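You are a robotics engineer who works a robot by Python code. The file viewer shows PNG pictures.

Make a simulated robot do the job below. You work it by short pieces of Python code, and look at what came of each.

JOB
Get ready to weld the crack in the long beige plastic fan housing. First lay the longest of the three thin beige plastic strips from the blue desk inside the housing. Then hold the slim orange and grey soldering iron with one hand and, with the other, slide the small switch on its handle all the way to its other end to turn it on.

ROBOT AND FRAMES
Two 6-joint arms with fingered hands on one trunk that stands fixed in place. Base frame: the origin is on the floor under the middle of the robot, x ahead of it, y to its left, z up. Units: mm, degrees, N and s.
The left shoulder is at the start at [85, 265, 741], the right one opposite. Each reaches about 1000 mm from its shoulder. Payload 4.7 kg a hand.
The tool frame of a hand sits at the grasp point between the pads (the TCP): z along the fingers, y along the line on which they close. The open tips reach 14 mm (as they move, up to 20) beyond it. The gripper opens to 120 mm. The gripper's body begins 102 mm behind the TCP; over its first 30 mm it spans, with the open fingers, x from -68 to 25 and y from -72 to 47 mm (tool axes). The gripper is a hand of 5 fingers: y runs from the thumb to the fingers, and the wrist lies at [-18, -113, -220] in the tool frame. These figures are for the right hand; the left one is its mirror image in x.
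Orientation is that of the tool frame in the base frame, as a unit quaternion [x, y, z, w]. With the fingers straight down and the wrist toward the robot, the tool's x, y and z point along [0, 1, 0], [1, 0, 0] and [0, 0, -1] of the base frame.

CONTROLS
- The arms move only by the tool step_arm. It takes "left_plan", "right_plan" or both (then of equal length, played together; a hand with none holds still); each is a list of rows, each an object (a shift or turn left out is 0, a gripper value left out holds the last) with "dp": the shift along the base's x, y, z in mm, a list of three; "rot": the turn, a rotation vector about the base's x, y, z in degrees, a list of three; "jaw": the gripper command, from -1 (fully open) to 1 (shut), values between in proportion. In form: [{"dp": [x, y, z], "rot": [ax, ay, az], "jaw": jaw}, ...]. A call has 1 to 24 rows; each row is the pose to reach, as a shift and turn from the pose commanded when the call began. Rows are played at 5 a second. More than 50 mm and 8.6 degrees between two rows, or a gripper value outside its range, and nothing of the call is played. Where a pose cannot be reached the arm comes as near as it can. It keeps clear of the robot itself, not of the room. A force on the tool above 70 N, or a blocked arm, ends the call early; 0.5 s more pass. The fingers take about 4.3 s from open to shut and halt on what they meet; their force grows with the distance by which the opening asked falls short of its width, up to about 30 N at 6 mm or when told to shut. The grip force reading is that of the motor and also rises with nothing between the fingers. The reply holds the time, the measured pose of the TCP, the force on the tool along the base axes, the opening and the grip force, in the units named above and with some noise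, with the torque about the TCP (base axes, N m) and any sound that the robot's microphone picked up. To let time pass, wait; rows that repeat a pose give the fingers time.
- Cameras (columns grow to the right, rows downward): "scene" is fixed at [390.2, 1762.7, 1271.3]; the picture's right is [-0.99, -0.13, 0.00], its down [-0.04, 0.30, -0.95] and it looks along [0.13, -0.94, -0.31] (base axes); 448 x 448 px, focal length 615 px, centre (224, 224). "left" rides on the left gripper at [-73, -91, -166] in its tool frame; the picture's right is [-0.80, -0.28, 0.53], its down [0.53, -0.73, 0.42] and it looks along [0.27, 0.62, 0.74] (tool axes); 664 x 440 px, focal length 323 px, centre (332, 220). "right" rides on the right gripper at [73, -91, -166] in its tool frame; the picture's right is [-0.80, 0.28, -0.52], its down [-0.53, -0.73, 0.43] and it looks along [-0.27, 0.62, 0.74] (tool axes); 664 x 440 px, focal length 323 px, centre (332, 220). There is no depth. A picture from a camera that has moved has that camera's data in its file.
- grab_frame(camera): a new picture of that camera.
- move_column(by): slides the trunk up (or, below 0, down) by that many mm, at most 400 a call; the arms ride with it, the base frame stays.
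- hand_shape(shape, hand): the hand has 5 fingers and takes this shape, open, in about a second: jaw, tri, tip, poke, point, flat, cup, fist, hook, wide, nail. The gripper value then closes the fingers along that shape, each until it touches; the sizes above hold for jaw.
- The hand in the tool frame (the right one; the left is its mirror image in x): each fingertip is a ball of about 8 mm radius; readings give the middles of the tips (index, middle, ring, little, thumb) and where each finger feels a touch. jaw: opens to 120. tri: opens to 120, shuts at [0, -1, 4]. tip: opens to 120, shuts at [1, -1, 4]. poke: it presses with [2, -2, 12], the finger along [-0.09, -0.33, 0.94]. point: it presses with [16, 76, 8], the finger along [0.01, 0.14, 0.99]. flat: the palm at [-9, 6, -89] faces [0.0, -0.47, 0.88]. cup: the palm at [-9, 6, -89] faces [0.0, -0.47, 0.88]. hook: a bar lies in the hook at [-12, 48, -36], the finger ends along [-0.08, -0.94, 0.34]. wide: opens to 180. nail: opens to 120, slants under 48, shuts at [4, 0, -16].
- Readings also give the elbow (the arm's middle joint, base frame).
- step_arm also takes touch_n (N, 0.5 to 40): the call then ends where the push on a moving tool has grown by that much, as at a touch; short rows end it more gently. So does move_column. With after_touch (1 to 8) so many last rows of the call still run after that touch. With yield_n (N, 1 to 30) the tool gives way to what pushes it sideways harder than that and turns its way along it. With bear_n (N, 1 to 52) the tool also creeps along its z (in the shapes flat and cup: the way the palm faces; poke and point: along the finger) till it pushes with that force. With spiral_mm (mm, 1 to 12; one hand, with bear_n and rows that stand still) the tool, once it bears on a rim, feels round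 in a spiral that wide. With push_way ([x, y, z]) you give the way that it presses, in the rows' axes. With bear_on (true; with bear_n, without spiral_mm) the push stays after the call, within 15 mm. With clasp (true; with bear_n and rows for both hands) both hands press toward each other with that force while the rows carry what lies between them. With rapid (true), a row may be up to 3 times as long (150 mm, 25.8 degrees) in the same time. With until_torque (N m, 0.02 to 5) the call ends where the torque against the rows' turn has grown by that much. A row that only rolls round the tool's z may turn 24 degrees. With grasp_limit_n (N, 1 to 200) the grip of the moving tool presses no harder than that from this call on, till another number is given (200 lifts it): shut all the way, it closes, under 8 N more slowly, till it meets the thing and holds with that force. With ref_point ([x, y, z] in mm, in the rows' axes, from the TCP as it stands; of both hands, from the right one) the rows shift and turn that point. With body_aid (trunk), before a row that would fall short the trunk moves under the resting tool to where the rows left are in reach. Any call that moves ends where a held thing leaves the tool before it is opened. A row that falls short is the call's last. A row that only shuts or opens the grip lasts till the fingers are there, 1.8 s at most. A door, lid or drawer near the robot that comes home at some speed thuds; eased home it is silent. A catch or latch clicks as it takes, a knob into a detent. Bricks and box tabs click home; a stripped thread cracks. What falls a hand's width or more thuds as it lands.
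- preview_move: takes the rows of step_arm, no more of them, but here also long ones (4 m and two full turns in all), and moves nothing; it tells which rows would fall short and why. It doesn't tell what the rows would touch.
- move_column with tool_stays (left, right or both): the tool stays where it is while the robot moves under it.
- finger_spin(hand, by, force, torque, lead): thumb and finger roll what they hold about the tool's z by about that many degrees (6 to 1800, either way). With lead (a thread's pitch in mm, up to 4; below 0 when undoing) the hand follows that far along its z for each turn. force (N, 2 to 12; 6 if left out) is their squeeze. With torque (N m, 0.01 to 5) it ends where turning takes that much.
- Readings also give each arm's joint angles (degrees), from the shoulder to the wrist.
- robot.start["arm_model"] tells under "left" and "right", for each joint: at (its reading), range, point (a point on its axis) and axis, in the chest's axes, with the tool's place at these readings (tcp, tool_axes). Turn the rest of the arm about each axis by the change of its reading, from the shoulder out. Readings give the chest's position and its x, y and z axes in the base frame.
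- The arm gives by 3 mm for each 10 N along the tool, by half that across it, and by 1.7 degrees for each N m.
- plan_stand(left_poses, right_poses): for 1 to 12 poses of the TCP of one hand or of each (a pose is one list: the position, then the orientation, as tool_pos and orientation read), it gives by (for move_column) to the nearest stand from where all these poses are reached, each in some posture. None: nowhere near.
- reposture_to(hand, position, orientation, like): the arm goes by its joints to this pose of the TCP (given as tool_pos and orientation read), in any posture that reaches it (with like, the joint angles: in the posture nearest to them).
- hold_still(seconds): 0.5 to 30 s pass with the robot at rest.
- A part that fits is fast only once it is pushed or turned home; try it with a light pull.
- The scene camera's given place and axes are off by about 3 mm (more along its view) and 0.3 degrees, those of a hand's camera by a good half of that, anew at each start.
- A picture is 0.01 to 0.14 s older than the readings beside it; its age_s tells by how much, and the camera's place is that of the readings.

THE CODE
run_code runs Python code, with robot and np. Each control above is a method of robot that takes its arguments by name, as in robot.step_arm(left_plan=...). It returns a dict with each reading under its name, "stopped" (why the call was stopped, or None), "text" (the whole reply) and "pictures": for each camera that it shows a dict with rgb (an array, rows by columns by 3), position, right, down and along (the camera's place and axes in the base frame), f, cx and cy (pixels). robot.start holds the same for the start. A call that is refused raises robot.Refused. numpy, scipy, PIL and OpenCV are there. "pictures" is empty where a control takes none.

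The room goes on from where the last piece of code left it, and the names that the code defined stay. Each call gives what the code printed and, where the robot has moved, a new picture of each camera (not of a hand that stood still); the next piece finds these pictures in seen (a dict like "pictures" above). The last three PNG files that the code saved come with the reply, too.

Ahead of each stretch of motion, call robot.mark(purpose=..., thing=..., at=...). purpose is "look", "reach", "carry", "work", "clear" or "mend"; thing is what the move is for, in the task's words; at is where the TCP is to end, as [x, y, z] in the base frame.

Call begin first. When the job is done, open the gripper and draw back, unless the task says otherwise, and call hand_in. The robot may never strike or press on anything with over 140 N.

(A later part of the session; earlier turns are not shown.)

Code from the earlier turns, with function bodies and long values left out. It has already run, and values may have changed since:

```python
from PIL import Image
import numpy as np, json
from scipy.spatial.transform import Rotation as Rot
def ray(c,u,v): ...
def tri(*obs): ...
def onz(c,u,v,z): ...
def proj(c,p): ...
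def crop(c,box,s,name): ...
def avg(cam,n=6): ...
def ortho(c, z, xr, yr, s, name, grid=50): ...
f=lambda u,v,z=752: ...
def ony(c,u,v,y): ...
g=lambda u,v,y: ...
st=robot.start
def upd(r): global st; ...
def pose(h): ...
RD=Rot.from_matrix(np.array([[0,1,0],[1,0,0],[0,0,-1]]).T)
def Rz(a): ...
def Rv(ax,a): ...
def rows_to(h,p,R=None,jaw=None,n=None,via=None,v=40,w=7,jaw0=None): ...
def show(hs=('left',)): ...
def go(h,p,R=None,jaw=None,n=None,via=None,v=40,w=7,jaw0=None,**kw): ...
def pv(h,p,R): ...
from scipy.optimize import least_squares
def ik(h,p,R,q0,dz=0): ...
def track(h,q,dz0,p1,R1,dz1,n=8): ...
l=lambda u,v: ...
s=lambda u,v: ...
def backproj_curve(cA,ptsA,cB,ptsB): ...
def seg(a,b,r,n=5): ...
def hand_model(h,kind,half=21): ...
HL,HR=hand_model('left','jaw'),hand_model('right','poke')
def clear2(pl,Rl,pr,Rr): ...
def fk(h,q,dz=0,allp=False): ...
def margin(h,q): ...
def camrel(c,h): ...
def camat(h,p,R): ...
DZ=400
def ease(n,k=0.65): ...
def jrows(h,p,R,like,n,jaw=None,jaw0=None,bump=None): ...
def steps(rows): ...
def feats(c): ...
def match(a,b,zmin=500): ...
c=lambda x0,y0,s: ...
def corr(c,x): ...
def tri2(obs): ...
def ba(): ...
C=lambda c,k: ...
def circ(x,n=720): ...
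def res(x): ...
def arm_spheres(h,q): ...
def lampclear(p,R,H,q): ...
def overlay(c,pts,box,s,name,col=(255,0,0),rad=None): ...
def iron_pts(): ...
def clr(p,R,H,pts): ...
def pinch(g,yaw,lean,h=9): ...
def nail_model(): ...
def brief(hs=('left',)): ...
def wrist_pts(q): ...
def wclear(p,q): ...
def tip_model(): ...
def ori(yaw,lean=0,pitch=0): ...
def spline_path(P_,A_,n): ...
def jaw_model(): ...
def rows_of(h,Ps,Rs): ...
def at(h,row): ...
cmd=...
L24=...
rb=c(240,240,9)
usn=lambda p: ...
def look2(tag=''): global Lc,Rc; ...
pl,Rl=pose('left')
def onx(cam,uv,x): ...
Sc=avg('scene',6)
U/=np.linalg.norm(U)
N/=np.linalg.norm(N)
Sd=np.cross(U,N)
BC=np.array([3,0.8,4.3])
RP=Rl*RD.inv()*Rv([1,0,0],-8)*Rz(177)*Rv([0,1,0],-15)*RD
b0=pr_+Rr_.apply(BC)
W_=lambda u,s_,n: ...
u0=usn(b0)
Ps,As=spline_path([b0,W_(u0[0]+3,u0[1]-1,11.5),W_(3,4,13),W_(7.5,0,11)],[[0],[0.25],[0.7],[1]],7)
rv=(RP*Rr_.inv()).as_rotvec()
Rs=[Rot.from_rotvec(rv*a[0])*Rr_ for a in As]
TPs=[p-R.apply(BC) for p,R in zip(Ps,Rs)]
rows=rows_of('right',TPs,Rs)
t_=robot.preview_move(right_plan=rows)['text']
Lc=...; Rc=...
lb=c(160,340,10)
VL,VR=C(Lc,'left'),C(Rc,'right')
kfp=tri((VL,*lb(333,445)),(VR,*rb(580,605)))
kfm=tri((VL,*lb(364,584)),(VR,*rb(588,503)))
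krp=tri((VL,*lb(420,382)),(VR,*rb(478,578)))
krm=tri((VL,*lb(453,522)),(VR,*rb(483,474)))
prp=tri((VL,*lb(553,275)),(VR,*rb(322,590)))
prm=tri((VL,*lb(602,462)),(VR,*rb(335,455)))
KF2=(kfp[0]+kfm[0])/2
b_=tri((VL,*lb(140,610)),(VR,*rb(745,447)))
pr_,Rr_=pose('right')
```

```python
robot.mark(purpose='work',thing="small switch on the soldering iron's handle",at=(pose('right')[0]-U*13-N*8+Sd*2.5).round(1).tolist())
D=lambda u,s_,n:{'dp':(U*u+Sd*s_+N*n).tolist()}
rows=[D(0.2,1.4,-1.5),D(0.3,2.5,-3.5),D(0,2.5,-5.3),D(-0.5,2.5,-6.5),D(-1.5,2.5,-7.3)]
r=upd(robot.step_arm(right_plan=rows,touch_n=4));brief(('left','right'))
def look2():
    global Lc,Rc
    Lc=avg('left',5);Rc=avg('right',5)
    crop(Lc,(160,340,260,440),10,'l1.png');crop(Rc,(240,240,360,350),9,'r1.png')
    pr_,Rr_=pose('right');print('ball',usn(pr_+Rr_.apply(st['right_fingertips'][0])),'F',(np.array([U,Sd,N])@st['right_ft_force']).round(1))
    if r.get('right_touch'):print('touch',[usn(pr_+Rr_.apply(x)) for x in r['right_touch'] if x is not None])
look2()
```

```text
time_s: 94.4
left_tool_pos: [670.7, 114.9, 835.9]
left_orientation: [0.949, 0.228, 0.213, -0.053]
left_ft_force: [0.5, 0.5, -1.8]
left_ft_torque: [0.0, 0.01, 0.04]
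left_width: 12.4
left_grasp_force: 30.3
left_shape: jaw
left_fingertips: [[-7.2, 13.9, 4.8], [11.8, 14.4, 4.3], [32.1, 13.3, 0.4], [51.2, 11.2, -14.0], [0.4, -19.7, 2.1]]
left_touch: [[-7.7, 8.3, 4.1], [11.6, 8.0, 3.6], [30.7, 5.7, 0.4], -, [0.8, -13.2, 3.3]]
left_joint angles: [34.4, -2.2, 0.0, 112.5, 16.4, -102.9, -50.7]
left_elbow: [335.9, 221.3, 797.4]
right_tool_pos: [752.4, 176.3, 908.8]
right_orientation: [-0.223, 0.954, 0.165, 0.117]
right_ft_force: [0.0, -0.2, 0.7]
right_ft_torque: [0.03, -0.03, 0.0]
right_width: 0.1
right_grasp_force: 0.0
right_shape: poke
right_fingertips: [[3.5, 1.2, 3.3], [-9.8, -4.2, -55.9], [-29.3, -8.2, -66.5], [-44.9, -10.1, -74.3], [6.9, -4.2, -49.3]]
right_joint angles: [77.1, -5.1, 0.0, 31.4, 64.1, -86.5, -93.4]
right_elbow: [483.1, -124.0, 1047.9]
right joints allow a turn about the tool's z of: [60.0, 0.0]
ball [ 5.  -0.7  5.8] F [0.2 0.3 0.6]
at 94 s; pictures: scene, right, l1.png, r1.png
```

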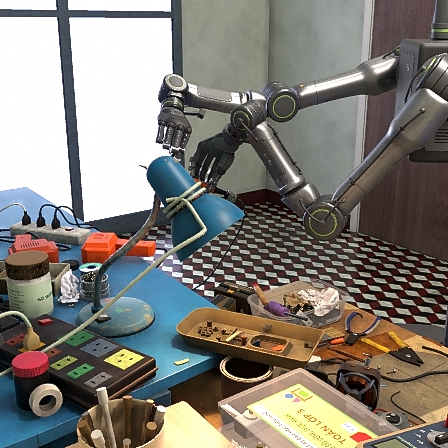

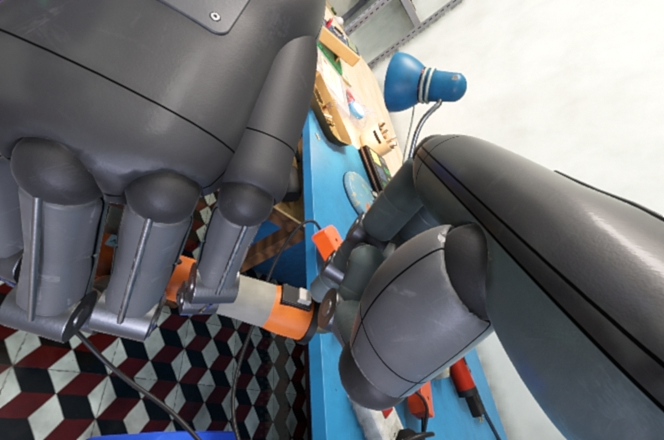

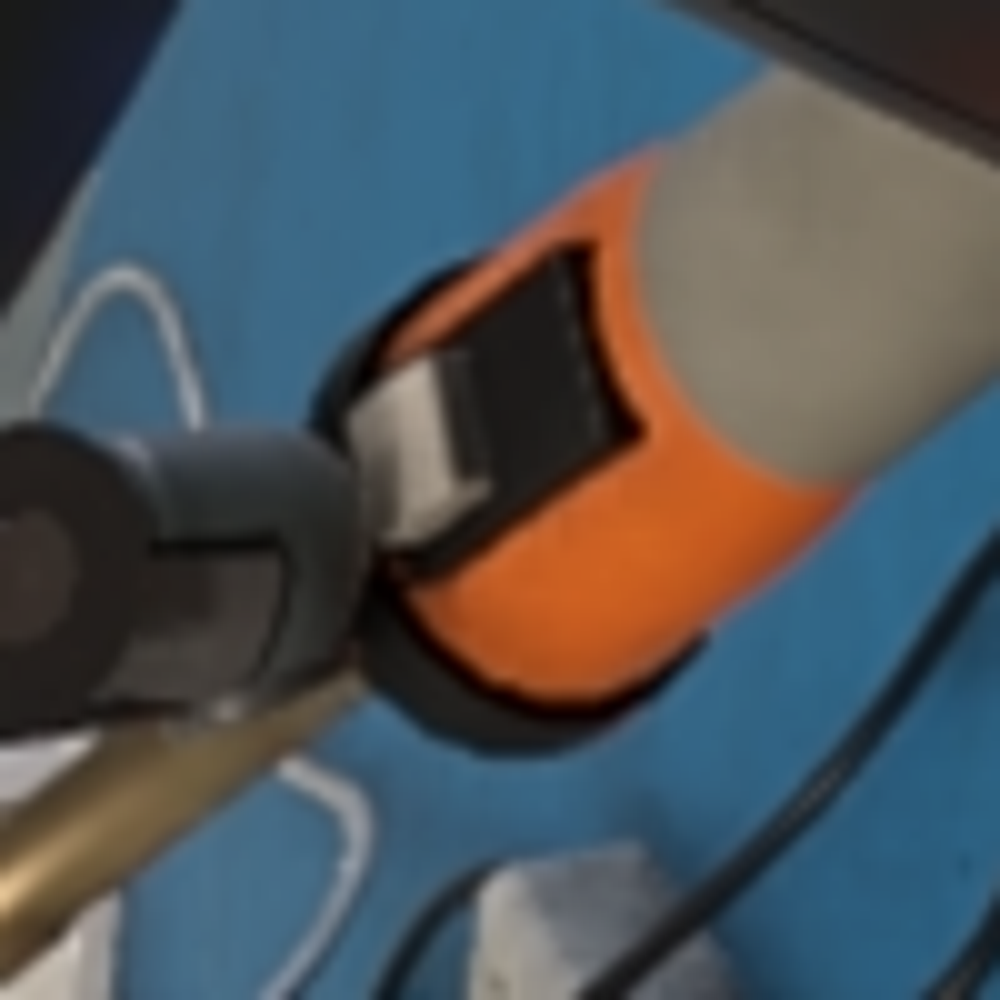

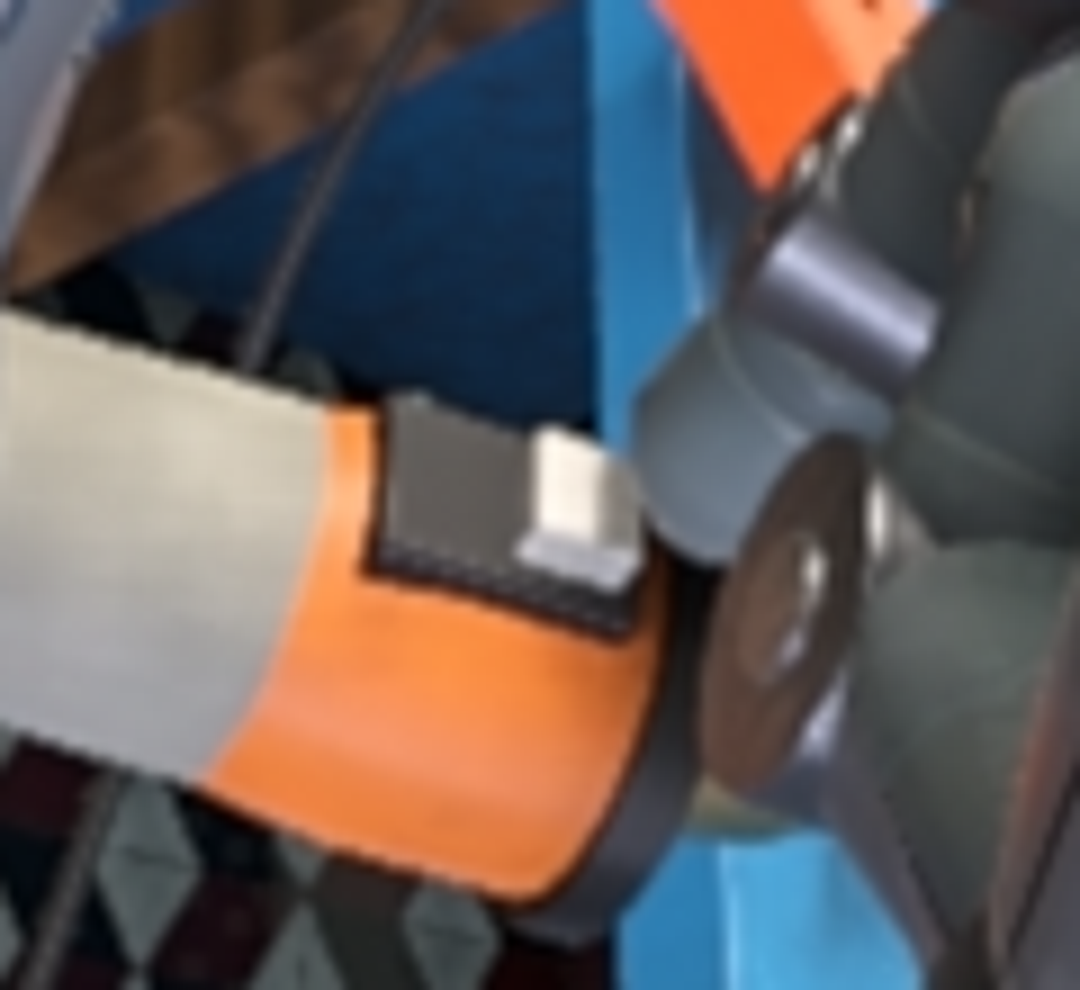

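```python
VL,VR=C(Lc,'left'),C(Rc,'right')
for a,b in [((430,354),(532,530)),((462,492),(538,424))]:
    x=tri((VL,*lb(*a)),(VR,*rb(*b)));print(usn(x[0]),x[1])
rows=[D(0,0.8,-1.5),D(-1,1.4,-2.6),D(-2.5,1.6,-3.2),D(-4,1.6,-3.5),D(-5.5,1.6,-3.7)]
r=upd(robot.step_arm(right_plan=rows,touch_n=7));brief(('left','right'))
look2()
```

```text
[-7.8  6.4 -2. ] [0.9, 0.9]
[-7.7 -2.7 -1.9] [0.6, 0.6]
time_s: 95.9
left_tool_pos: [670.8, 114.9, 835.6]
left_orientation: [0.949, 0.227, 0.212, -0.054]
left_ft_force: [-0.7, -0.2, -2.5]
left_ft_torque: [-0.1, 0.06, 0.03]
left_width: 12.4
left_grasp_force: 30.1
left_shape: jaw
left_fingertips: [[-7.2, 13.9, 4.8], [11.8, 14.4, 4.3], [31.9, 14.1, -0.5], [51.2, 11.2, -14.0], [0.4, -19.7, 2.1]]
left_touch: [[-6.3, 9.0, 2.9], [11.9, 7.7, 4.3], [30.2, 7.2, 1.3], -, [1.1, -12.7, 2.9]]
left_joint angles: [34.4, -2.1, 0.0, 112.4, 16.5, -103.0, -50.6]
left_elbow: [337.5, 225.6, 797.2]
right_tool_pos: [750.2, 172.6, 901.7]
right_orientation: [-0.223, 0.954, 0.164, 0.117]
right_ft_force: [0.4, 0.0, 1.5]
right_ft_torque: [0.0, -0.02, 0.01]
right_width: 0.1
right_grasp_force: 0.0
right_shape: poke
right_fingertips: [[2.6, 2.2, 4.5], [-9.8, -4.2, -55.9], [-29.3, -8.2, -66.5], [-44.9, -10.1, -74.3], [6.9, -4.2, -49.3]]
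right_touch: [[2.6, -1.4, 10.6], -, -, -, -]
right_joint angles: [75.4, -5.1, 0.0, 33.9, 63.6, -87.2, -92.7]
right_elbow: [482.0, -128.0, 1039.8]
right joints allow a turn about the tool's z of: [60.0, 0.0]
ball [-0.6 -1.  -0.1] F [0.9 0.4 1.2]
touch [array([-1.9,  0.1, -7. ])]
at 96 s; pictures: scene, right, l1.png, r1.png
```

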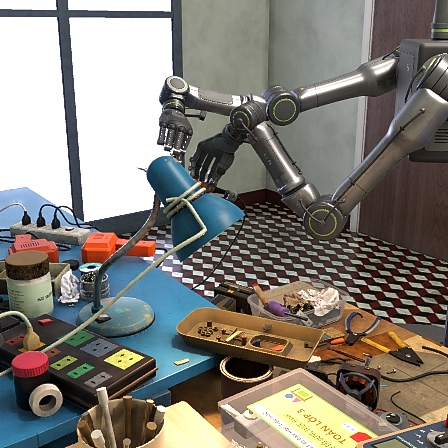

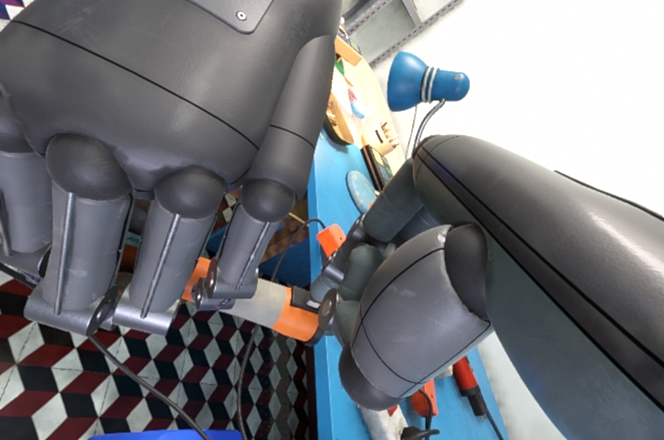

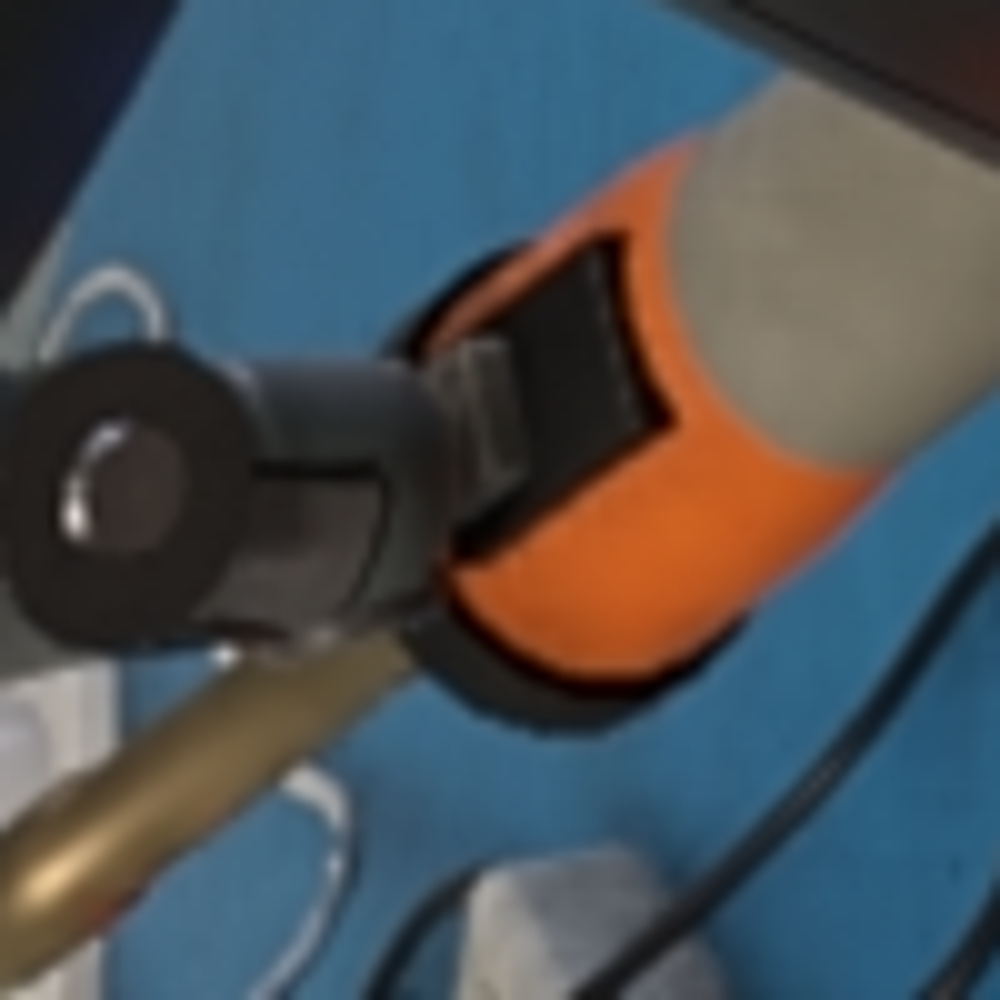

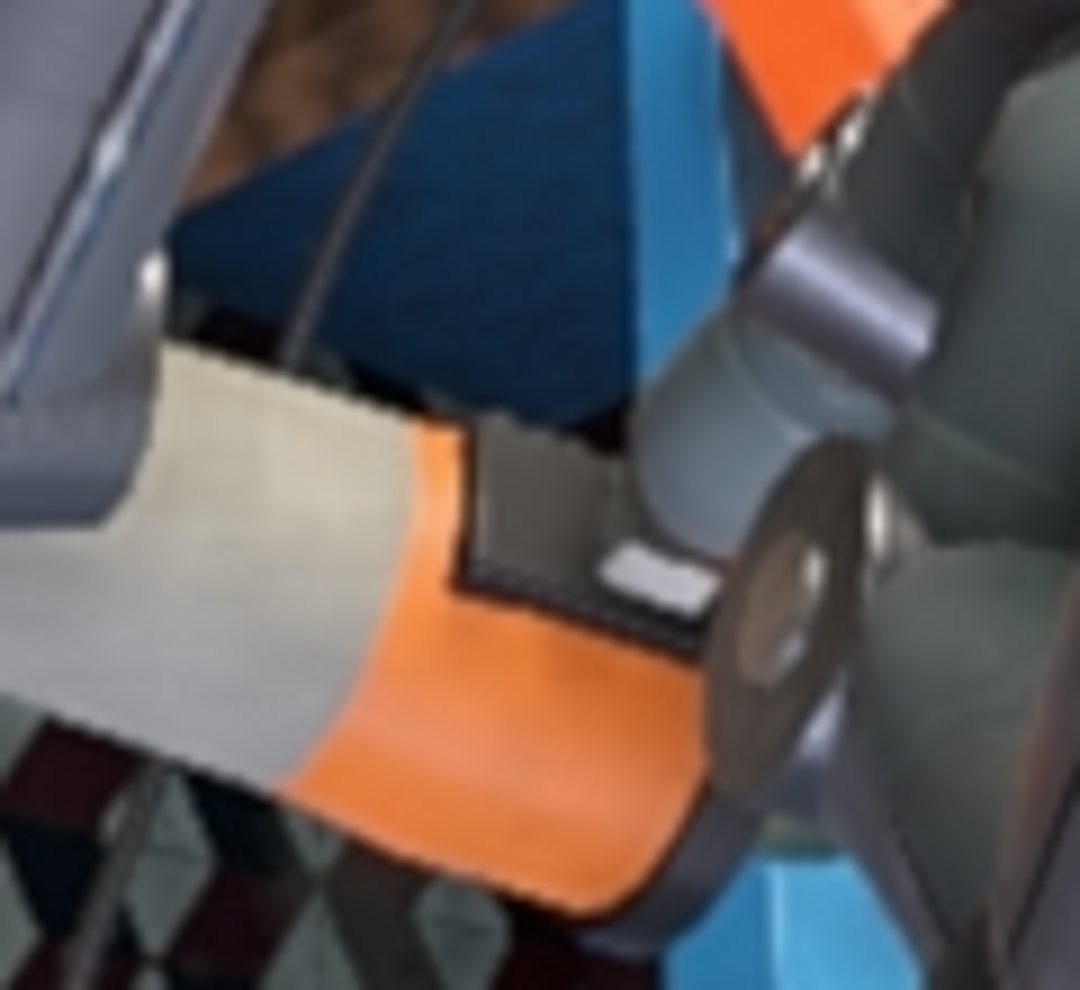

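```python
f_=np.array([-0.09,-0.33,0.94]);f_/=np.linalg.norm(f_);l_=np.array([0.995,-0.03,0.085]);l_-=f_*(l_@f_);l_/=np.linalg.norm(l_);d_=np.cross(f_,l_);print(d_)
obs=[(C(L24,'left'),[755.5,165.7,918.1],[-0.18,0.97,0.048,0.155],(11.1,8.5)),(C(Lc,'left'),[748.9,178.4,916.1],[-0.223,0.954,0.165,0.117],(10.6,12.0))]
def res(x):
    o=[]
    for cam,p,q,duv in obs:
        R=Rot.from_quat(q);b=np.array(p)+R.apply(BC);o+=list(proj(cam,b+R.apply(4.5*l_+x[0]*f_+x[1]*d_))-proj(cam,b)-duv)
    return o
s_=least_squares(res,[7,7]);print(s_.x,s_.fun)
pl,Rl=pose('left')
for rel,lean,pit in [(180,5,-15),(180,5,-22),(184,5,-22),(186,6,-22),(184,5,-28)]:
    Rr=Rl*RD.inv()*Rv([1,0,0],-lean)*Rz(rel)*Rv([0,1,0],-pit)*RD;M=np.array([U,Sd,N])@Rr.as_matrix()
    pe=KF2+U*-8+N*7.5-Rr.apply(BC);q,e=ik('right',pe,Rr,st['right_joint angles'],DZ)
    a=arm_spheres('left',st['left_joint angles']);b=np.vstack([arm_spheres('right',q),np.c_[Rr.apply(HR[:,:3])+pe,HR[:,3]]])
    print(rel,lean,pit,clear2(pl,Rl,pe,Rr),(np.linalg.norm(a[:,None,:3]-b[None,:,:3],axis=2)-a[:,3:4]-b[None,:,3]).min().round(),q.round(),round(e),'lead',(M@(4.5*l_+7.6*f_+7*d_)).round(1),'trail',(M@(-4.5*l_+7.6*f_+7*d_)).round(1))
```

```text
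[1.50093926e-04 9.43540451e-01 3.31257295e-01]
[3.16922221 7.86168018] [ 0.8569347   0.46748098 -0.70183411 -0.55949432]
180 5 -15 (np.float64(20.8), array([  50.,  -45., -140.]), array([  10.,    0., -115.])) 70.0 [ 73. -14.   0.  52.  27. -95. -81.] 0 lead [-4.5 -3.  -9.9] trail [  4.5  -2.3 -10.1]
180 5 -22 (np.float64(22.1), array([  50.,  -60., -148.]), array([  10.,  -15., -123.])) 46.0 [ 74. -17.   0.  51.  19. -96. -80.] 0 lead [ -4.7  -1.8 -10.1] trail [  4.3  -1.1 -10.4]
184 5 -22 (np.float64(19.1), array([  50.,  -60., -148.]), array([  10.,    0., -115.])) 45.0 [ 74. -17.   0.  51.  19. -97. -84.] 0 lead [ -4.7  -1.5 -10.1] trail [  4.3  -1.5 -10.3]
186 6 -22 (np.float64(19.5), array([  50.,  -60., -148.]), array([  10.,    0., -115.])) 46.0 [ 76. -16.   0.  48.  20. -97. -86.] 0 lead [ -4.9  -1.4 -10.1] trail [  4.1  -1.7 -10.4]
184 5 -28 (np.float64(18.3), array([  50.,  -60., -148.]), array([  10.,  -15., -123.])) 24.0 [ 75. -19.   0.  50.  12. -97. -83.] 0 lead [ -4.8  -0.4 -10.2] trail [  4.2  -0.4 -10.4]
at 96 s; pictures: none, as the robot has not moved
```

```python
RP=Rl*RD.inv()*Rv([1,0,0],-4.5)*Rz(183)*Rv([0,1,0],22)*RD
cmd['right']=pose('right');pr_,Rr_=cmd['right'];b0=pr_+Rr_.apply(BC);u0=usn(b0);print(u0)
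Ps,As=spline_path([b0,W_(u0[0]+2,u0[1]+.5,8),W_(4.5,1,13),W_(7,2.5,13.5)],[[0],[0.12],[0.5],[1]],11)
As=ease(11,0.8)[:,None]**1.2
rv=(RP*Rr_.inv()).as_rotvec();Rs=[Rot.from_rotvec(rv*a[0])*Rr_ for a in As]
tt=np.minimum(1,np.arange(1,12)/11);Ps=np.array([b0+(W_(7,2.5,13.5)-b0)*0+U*(7-u0[0])*min(1,t*1.3)+Sd*(2.5-u0[1])*t+N*(13.5-u0[2])*min(1,(t*3)**0.9) for t in tt])
TPs=[p-R.apply(BC) for p,R in zip(Ps,Rs)]
rows=rows_of('right',TPs,Rs);t_=robot.preview_move(right_plan=rows+rows_of('right',[TPs[-1]-N*7,TPs[-1]-N*7-U*15],[RP,RP]))['text'];print(t_,steps(rows))
if t_.startswith('every'):
    robot.mark(purpose='mend',thing="small switch on the soldering iron's handle",at=(TPs[-1]-N*6).round(1).tolist())
    r=upd(robot.step_arm(right_plan=rows));brief(('right',));cmd['right']=(TPs[-1],RP)
    look2()
```

```text
[-1.3  0.3 -0.4]
right hand would fall short: row 10, 11, 12, 13 (row 10: the arm would meet the robot's body; short by 0.0 mm and 5.0 degrees; no clear posture reaches the last pose from here; it does with the tool turned by [12.0, -4.0, 8.0] degrees about the base axes; with body_aid the robot looks for a place from which the rows are in reach)
right fingertips at the last pose, as now bent (base frame): [[742.0, 169.0, 902.0], [725.0, 179.0, 961.0], [737.0, 186.0, 977.0], [746.0, 193.0, 991.0], [714.0, 170.0, 948.0]] (np.float64(4.5), np.float64(5.0))
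at 96 s; pictures: scene
```

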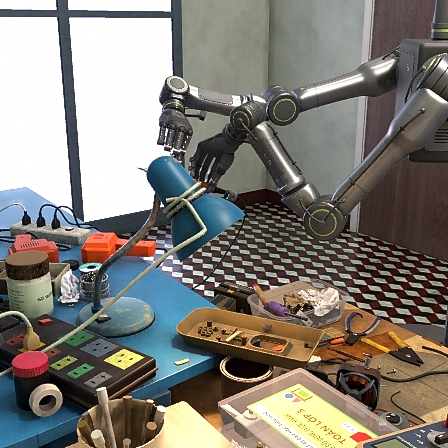

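```python
for pit in (17,15,13,11):
    RP=Rl*RD.inv()*Rv([1,0,0],-4.5)*Rz(182)*Rv([0,1,0],pit)*RD
    rv=(RP*Rr_.inv()).as_rotvec();Rs=[Rot.from_rotvec(rv*a[0])*Rr_ for a in As];TPs=[p-R.apply(BC) for p,R in zip(Ps+np.outer(tt,Sd)*1.2,Rs)]
    rows=rows_of('right',TPs,Rs);t_=robot.preview_move(right_plan=rows+rows_of('right',[TPs[-1]-N*7-Sd*5,TPs[-1]-N*9-U*18-Sd*8],[RP,RP]))['text'];print(pit,t_[:130])
    if t_.startswith('every'):break
if t_.startswith('every'):
    robot.mark(purpose='mend',thing="small switch on the soldering iron's handle",at=(TPs[-1]-N*6).round(1).tolist())
    r=upd(robot.step_arm(right_plan=rows));brief(('right',));cmd['right']=(TPs[-1],RP)
    look2()
```

```text
17 right hand would fall short: row 12, 13 (row 12: the arm would meet the robot's body; short by 8.0 mm and 1.0 degrees; the last po
15 right hand would fall short: row 13 (row 13: the arm would meet the robot's body; short by 18.0 mm and 0.0 degrees; the last pose 
13 every row is in reach
right fingertips at the last pose, as now bent (base frame): [[737.0, 173.0, 899.0], [724.0, 175.0, 959.0], 
time_s: 99.3
right_tool_pos: [752.2, 174.7, 920.9]
right_orientation: [-0.223, 0.951, -0.066, 0.204]
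right_ft_force: [1.5, -0.2, -0.5]
right_ft_torque: [-0.01, 0.02, -0.01]
right_width: 0.1
right_grasp_force: 0.1
right_shape: poke
right_fingertips: [[2.9, 0.9, 4.0], [-9.8, -4.2, -55.9], [-29.3, -8.2, -66.5], [-44.9, -10.1, -74.3], [6.9, -4.2, -49.3]]
right_joint angles: [75.5, -12.8, 0.0, 49.5, 30.8, -94.7, -83.5]
right_elbow: [457.4, -77.3, 1029.0]
right joints allow a turn about the tool's z of: [10.0, -10.0]
ball [ 9.4  4.6 15.1] F [ 0.8  0.9 -1.1]
at 99 s; pictures: scene, right, l1.png, r1.png
```

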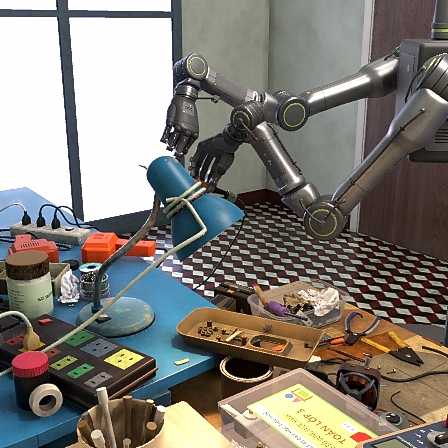

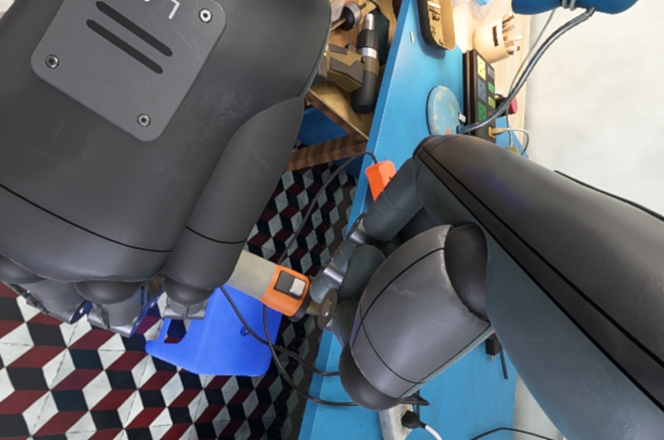

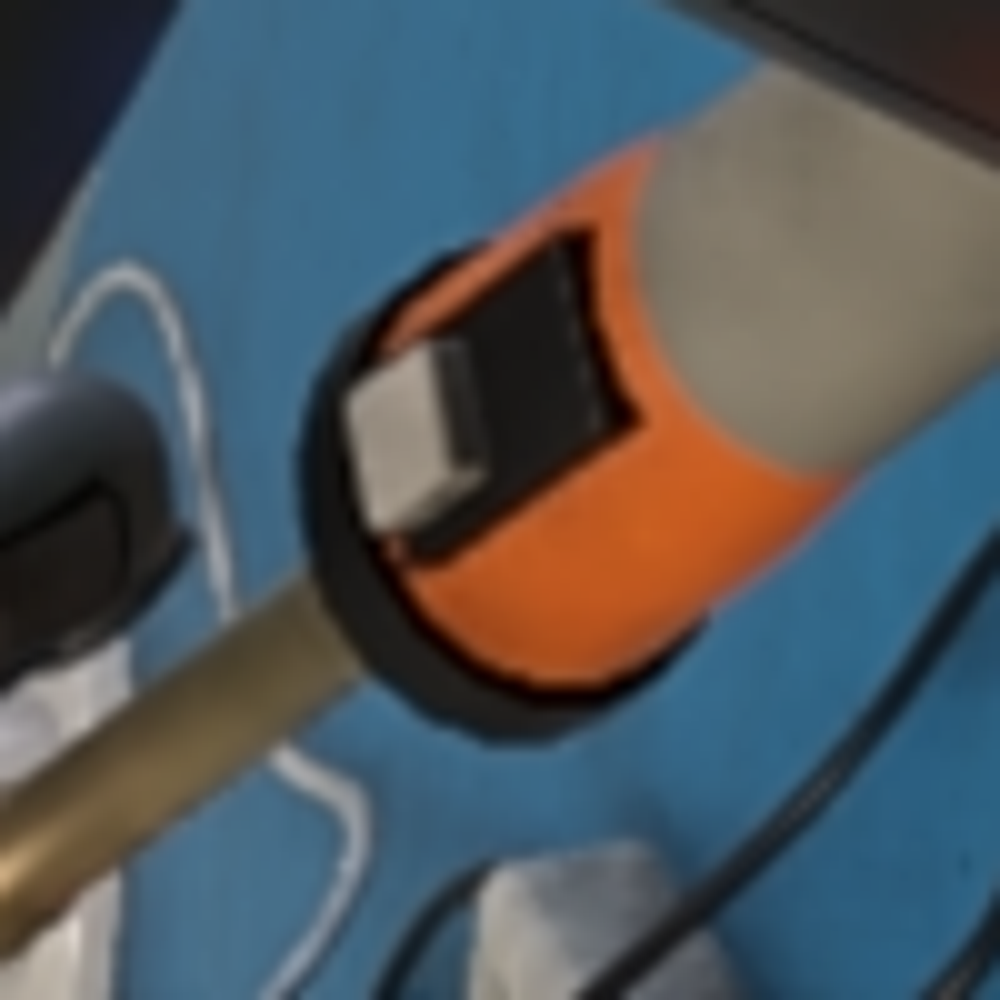

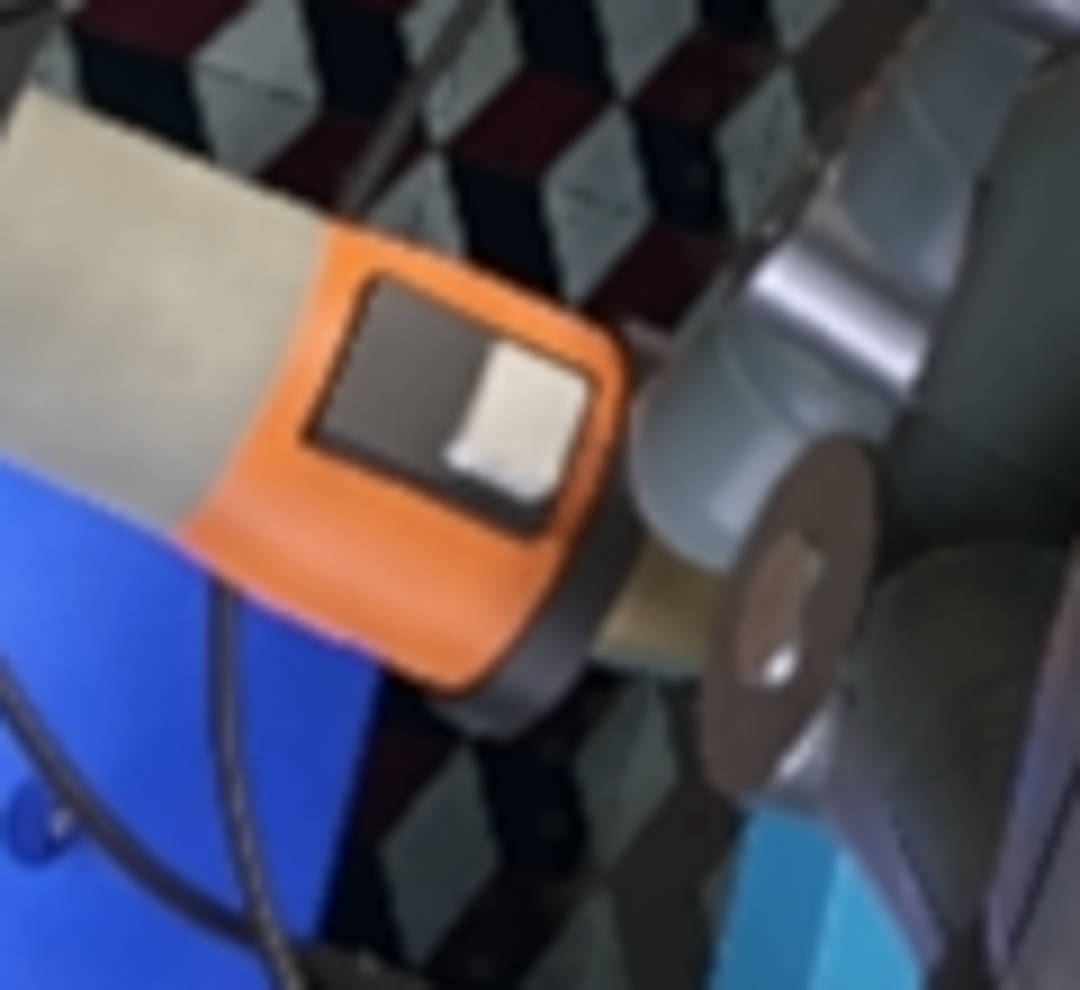

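```python
VL,VR=C(Lc,'left'),C(Rc,'right');VLh=VL
kfp=tri((VL,*lb(344,396)),(VR,*rb(553,487)));kfm=tri((VL,*lb(371,535)),(VR,*rb(590,380)))
krp=tri((VL,*lb(431,342)),(VR,*rb(460,443)));krm=tri((VL,*lb(458,478)),(VR,*rb(500,338)))
prp=tri((VL,*lb(560,240)),(VR,*rb(315,425)));prm=tri((VL,*lb(603,425)),(VR,*rb(378,275)))
print(usn((kfp[0]+kfm[0])/2));KF2=(kfp[0]+kfm[0])/2;print(Rl.inv().apply(KF2-pl))
for x in (kfp,kfm,krp,krm,prp,prm):print(usn(x[0]),x[1])
b_=tri((VL,*lb(55,492)),(VR,*rb(745,452)));print('ball seen',usn(b_[0]),b_[1])
pr_,Rr_=pose('right');bb=pr_+Rr_.apply(BC);print('ball read',usn(bb),'lead',usn(bb+Rr_.apply(4.5*l_+7.6*f_+7*d_)),'trail',usn(bb+Rr_.apply(-4.5*l_+7.6*f_+7*d_)))
def corner_ray(cam,uv,us):
    o,d=ray(cam,*uv)
    for uu in us:
        t=(uu-(o-KF2)@U)/(d@U);print('  corner if u',usn(o+d*t))
corner_ray(VL,lb(192,540),(3,4,5,6))
```

```text
[ 0.1  3.1 -1.4]
[114.15464945 -15.12327153 -14.0701872 ]
[-0.2  4.4  0.2] [0.6, 0.6]
[ 0.2 -4.4 -0.2] [0.7, 0.7]
[-7.7  3.9 -0.3] [0.6, 0.6]
[-7.4 -4.8 -0.6] [0.7, 0.7]
[-17.4   5.5  -3.1] [0.8, 0.8]
[-16.9  -6.7  -3.3] [0.7, 0.7]
ball seen [ 7.3  2.5 16.5] [0.0, 0.0]
ball read [ 9.2  1.6 16.2] lead [ 4.8 -1.7  6.3] trail [13.8 -1.2  6.3]
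  corner if u [ 3.  -3.1 11.2]
  corner if u [ 4.  -2.6 10.3]
  corner if u [ 5.  -2.1  9.4]
  corner if u [ 6.  -1.7  8.5]
at 99 s; pictures: none, as the robot has not moved
```

```python
U=Rl.apply(np.array([0.995,-0.095,0.012]));U/=np.linalg.norm(U);N=Rl.apply([0,-0.13,-0.99]);N-=U*(N@U);N/=np.linalg.norm(N);Sd=np.cross(U,N)
robot.mark(purpose='work',thing="small switch on the soldering iron's handle",at=(pose('right')[0]-U*15-N*10+Sd*1).round(1).tolist())
rows=[D(-.2,.5,-2),D(-.4,1,-5),D(-.5,1,-7.5),D(-.5,1,-9.5)]
r=upd(robot.step_arm(right_plan=rows,touch_n=4));brief(('right',))
look2()
```

```text
time_s: 100.7
right_tool_pos: [755.1, 174.0, 911.1]
right_orientation: [-0.223, 0.951, -0.066, 0.204]
right_ft_force: [-0.2, -1.4, 0.0]
right_ft_torque: [-0.03, 0.0, 0.02]
right_width: 0.1
right_grasp_force: 0.1
right_shape: poke
right_fingertips: [[2.5, -0.2, 4.4], [-9.8, -4.2, -55.9], [-29.3, -8.2, -66.5], [-44.9, -10.1, -74.3], [6.9, -4.2, -49.3]]
right_touch: [[5.8, 4.4, 11.6], -, -, -, -]
right_joint angles: [75.5, -12.8, 0.0, 47.7, 30.8, -93.2, -84.4]
right_elbow: [457.4, -77.3, 1029.0]
right joints allow a turn about the tool's z of: [20.0, -10.0]
ball [7.2 3.1 6.3] F [-0.8  1.1  0.2]
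touch [array([ 3.6, -1. , -1.1])]
at 102 s; pictures: scene, right, l1.png, r1.png
```

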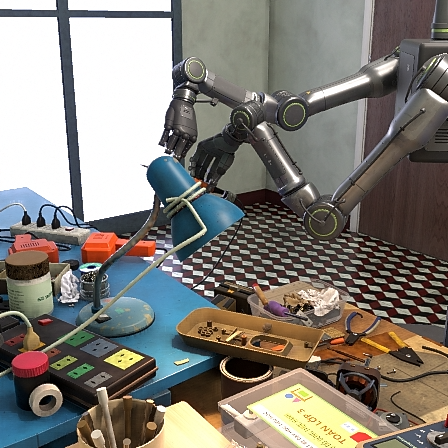

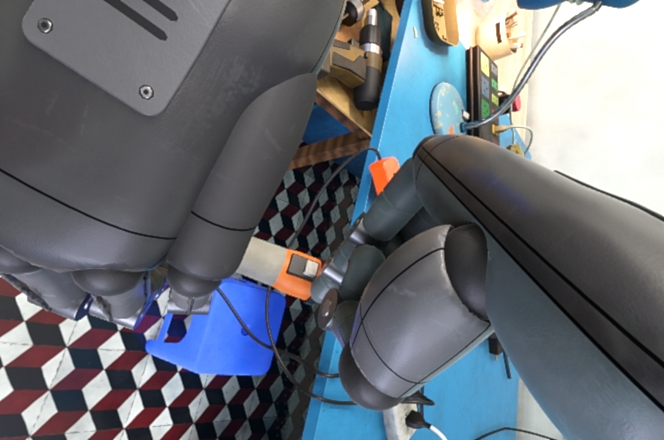

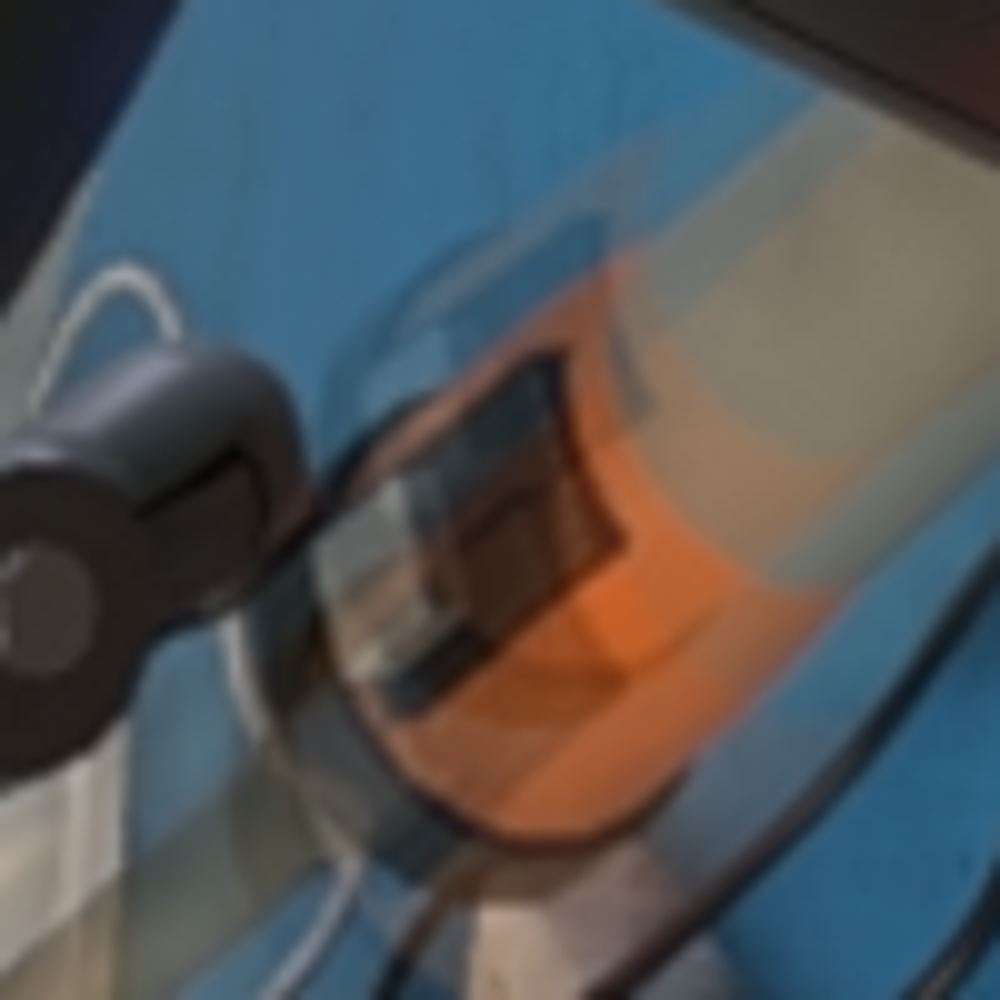

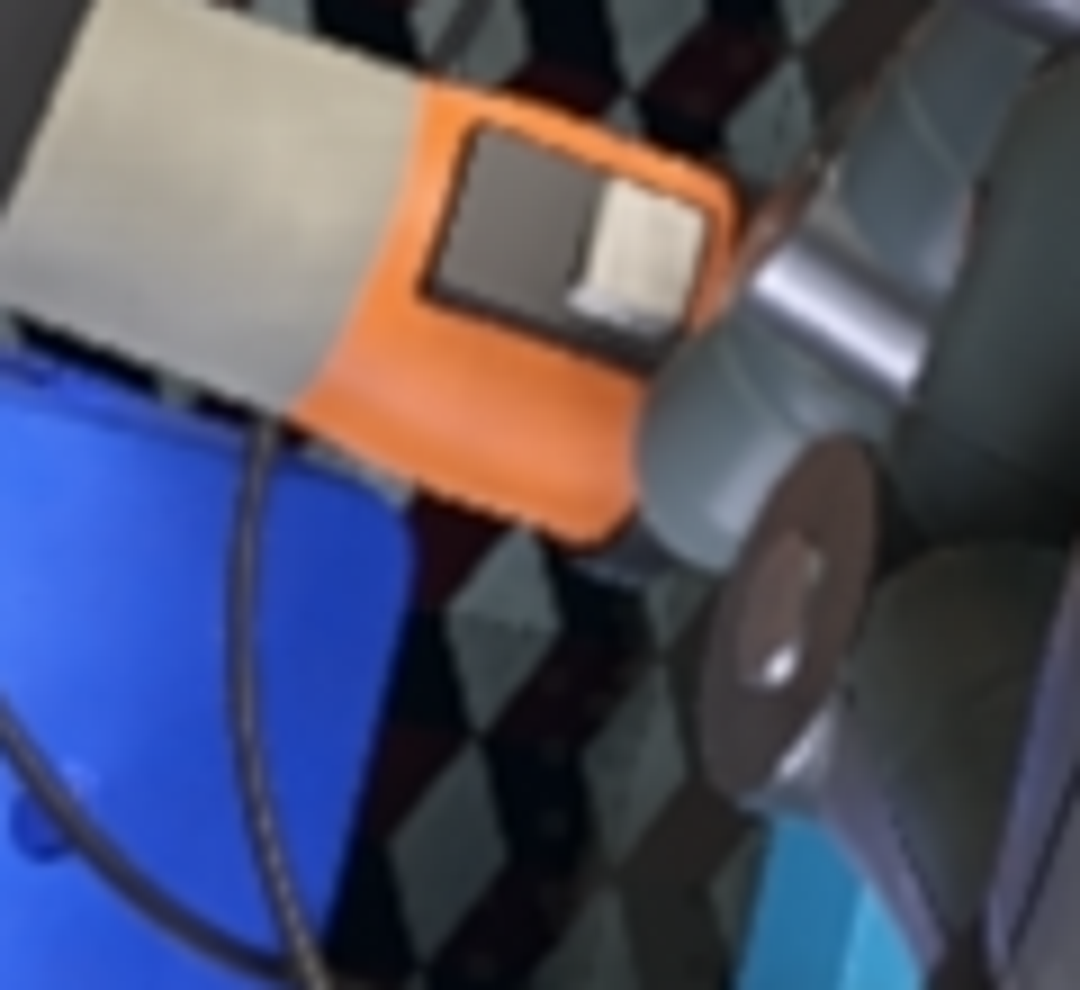

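```python
def orange_c():
    g_=robot.grab_frame(camera='left');c_=g_['pictures']['left'];im=c_['rgb'][330:440,170:270].astype(int)
    m=(im[...,0]>150)&(im[...,0]>1.7*im[...,1])&(im[...,2]<80);v,u=np.nonzero(m);return round(u.mean()+170,1),round(v.mean()+330,1)
print(orange_c())
for i in range(4):
    r=upd(robot.hold_still(seconds=0.6));print(r['time_s'],orange_c(),r['left_width'],r['left_grasp_force'],r['left_fingertips'],r.get('left_touch'),r.get('right_touch'))
print([ (k,r[k]) for k in r if 'mean' in k])
look2()
```

```text
(np.float64(220.0), np.float64(404.2))
102.8 (np.float64(220.0), np.float64(404.3)) 13.0 29.8 [[-4.8, 15.5, 3.5], [13.5, 13.9, 4.5], [31.5, 11.2, 0.8], [51.2, 11.2, -14.0], [0.5, -19.8, 2.3]] [[-4.9, 9.9, 3.4], [12.2, 7.5, 3.9], [31.5, 5.0, 0.8], None, [1.6, -12.8, 2.2]] None
103.4 (np.float64(219.7), np.float64(404.0)) 12.9 29.9 [[-4.8, 15.5, 3.5], [13.5, 13.9, 4.5], [32.7, 10.2, 0.1], [51.2, 11.2, -14.0], [0.5, -19.8, 2.3]] [[-5.0, 8.9, 2.7], [13.4, 7.1, 3.5], [31.7, 4.7, -0.3], None, [1.6, -13.2, 2.4]] None
104.0 (np.float64(219.8), np.float64(403.9)) 12.9 29.7 [[-4.8, 15.5, 3.5], [13.5, 13.9, 4.5], [32.7, 10.2, 0.1], [51.2, 11.2, -14.0], [0.5, -19.8, 2.3]] [[-4.7, 9.7, 2.5], [12.2, 7.5, 4.0], [31.8, 5.1, -0.5], None, [2.2, -12.9, 2.1]] None
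104.6 (np.float64(218.5), np.float64(405.7)) 12.9 29.5 [[-3.1, 14.4, 3.7], [13.5, 13.9, 4.5], [32.7, 10.2, 0.1], [51.2, 11.2, -14.0], [0.5, -19.8, 2.3]] [[-4.9, 9.7, 2.6], [13.6, 7.0, 3.8], [32.5, 4.8, 0.4], None, [2.5, -13.2, 2.3]] None
[('left_mean force', [-0.09, -0.03, -1.47]), ('right_mean force', [0.07, -0.22, 0.0])]
ball [7.  3.1 6.3] F [-0.1 -0.5 -0.3]
at 105 s; pictures: scene, l1.png, r1.png
```

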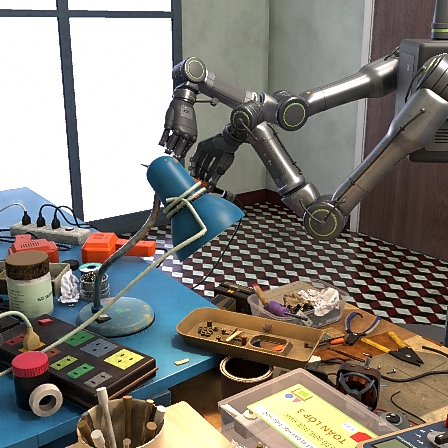

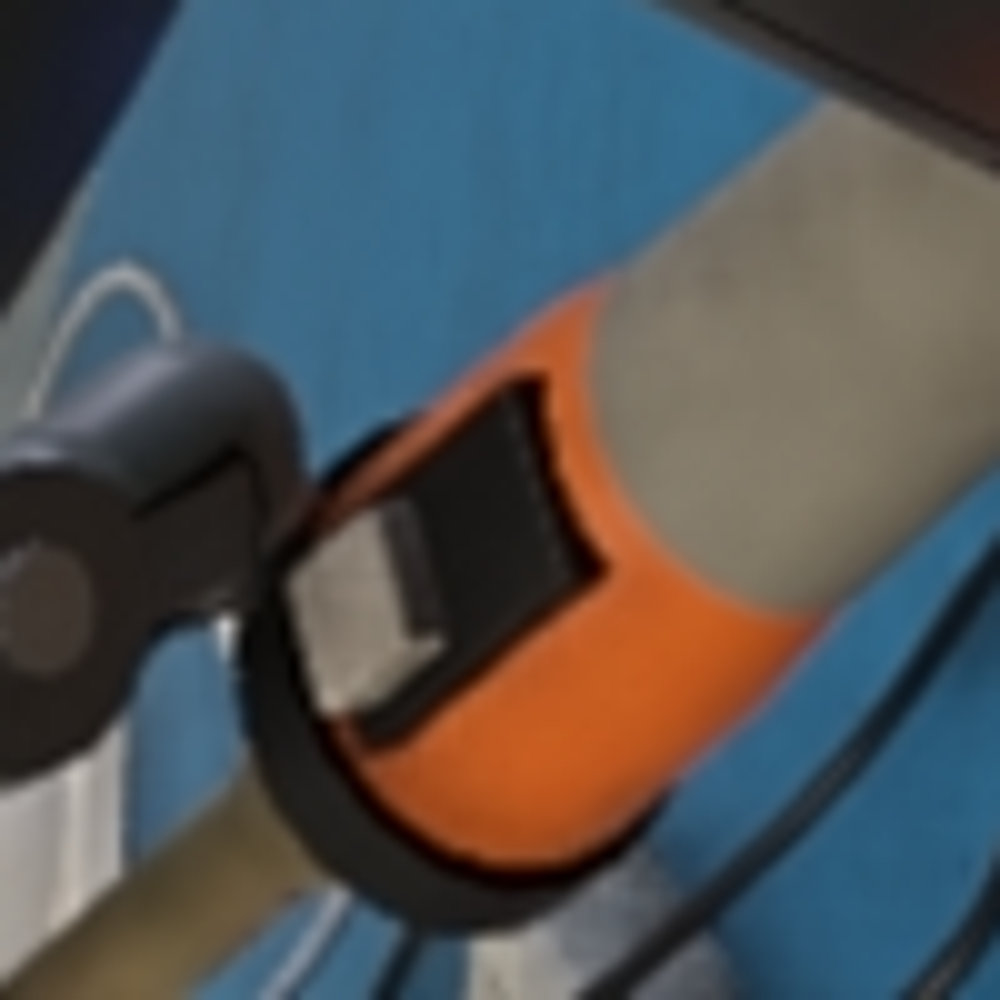

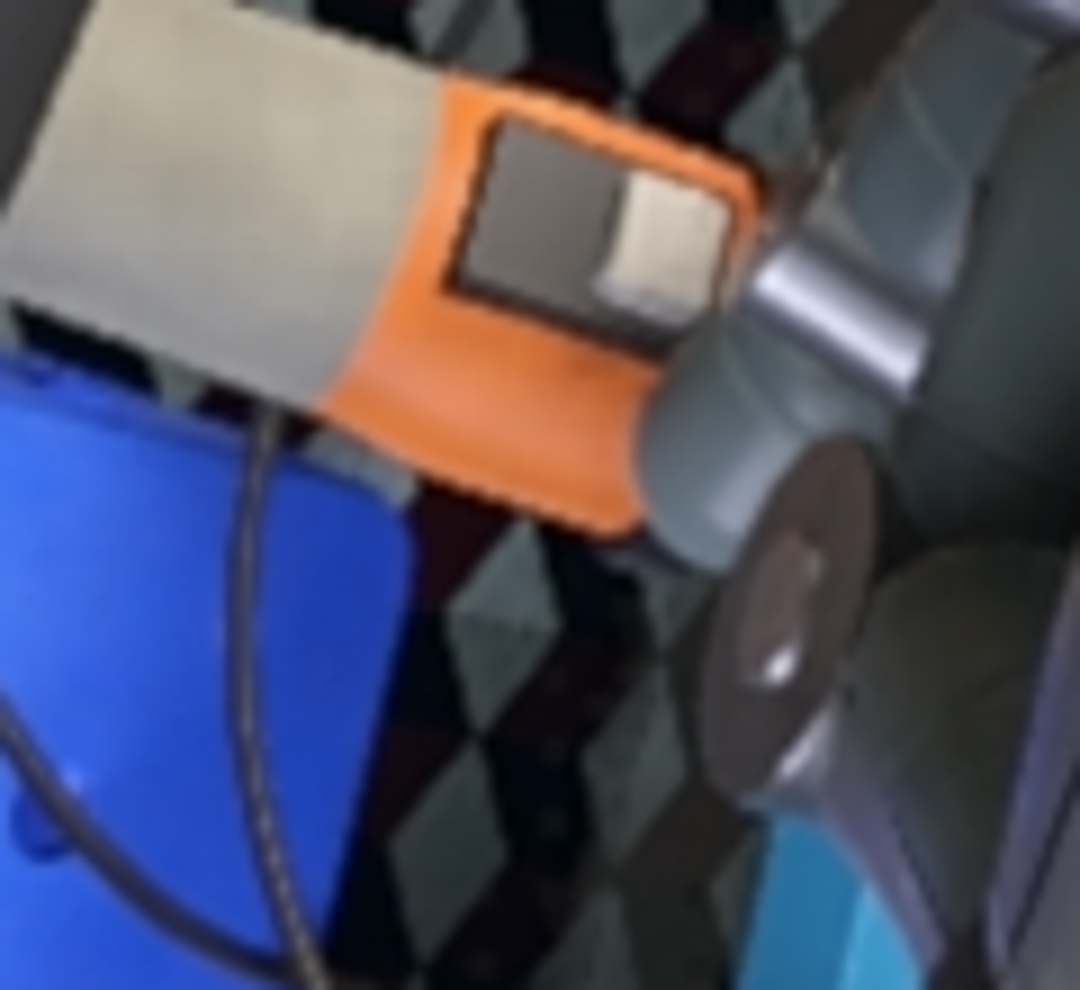

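```python
robot.mark(purpose='mend',thing="small switch on the soldering iron's handle",at=(pose('right')[0]+U*1.5).round(1).tolist())
rr=[D(.7,0,2.5),D(1.5,0,5),D(1.5,0,6),D(1.5,0,6)];lr=[D(0,0,0),D(0,2,0),D(0,5,0),D(0,7,0)]
r=upd(robot.step_arm(left_plan=lr,right_plan=rr,grasp_limit_n=17));brief(('left','right'))
for i in range(5):print(orange_c())
look2()
```

```text
time_s: 106.1
left_tool_pos: [674.3, 108.6, 835.0]
left_orientation: [0.949, 0.228, 0.212, -0.054]
left_ft_force: [0.2, 0.4, -0.8]
left_ft_torque: [-0.01, -0.03, 0.01]
left_width: 13.9
left_grasp_force: 17.6
left_shape: jaw
left_fingertips: [[-7.5, 13.8, 4.8], [12.7, 13.9, 4.8], [33.2, 12.7, -0.6], [51.2, 11.2, -14.0], [0.4, -20.0, 3.9]]
left_touch: [[-8.4, 8.1, 4.4], [13.4, 7.7, 3.9], [31.9, 6.7, 0.2], -, [1.3, -13.7, 3.0]]
left_joint angles: [34.9, -3.1, 0.0, 111.6, 15.4, -102.6, -51.0]
left_elbow: [337.6, 216.8, 796.9]
right_tool_pos: [753.4, 174.3, 917.1]
right_orientation: [-0.223, 0.951, -0.066, 0.204]
right_ft_force: [-0.1, -1.6, -0.8]
right_ft_torque: [0.04, 0.05, -0.01]
right_width: 0.1
right_grasp_force: 0.1
right_shape: poke
right_fingertips: [[2.5, -0.2, 4.4], [-9.8, -4.2, -55.9], [-29.3, -8.2, -66.5], [-44.9, -10.1, -74.3], [6.9, -4.2, -49.3]]
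right_joint angles: [75.9, -12.7, 0.0, 48.0, 31.0, -93.7, -84.0]
right_elbow: [459.9, -75.0, 1035.4]
left joints allow a turn about the tool's z of: [30.0, -20.0]
right joints allow a turn about the tool's z of: [20.0, -10.0]
(np.float64(218.4), np.float64(384.0))
(np.float64(218.3), np.float64(384.2))
(np.float64(218.4), np.float64(383.9))
(np.float64(218.2), np.float64(384.3))
(np.float64(217.4), np.float64(385.4))
ball [ 8.5  2.9 12.4] F [-1.2  1.2 -0.5]
at 106 s; pictures: scene, right, left, l1.png, r1.png
```

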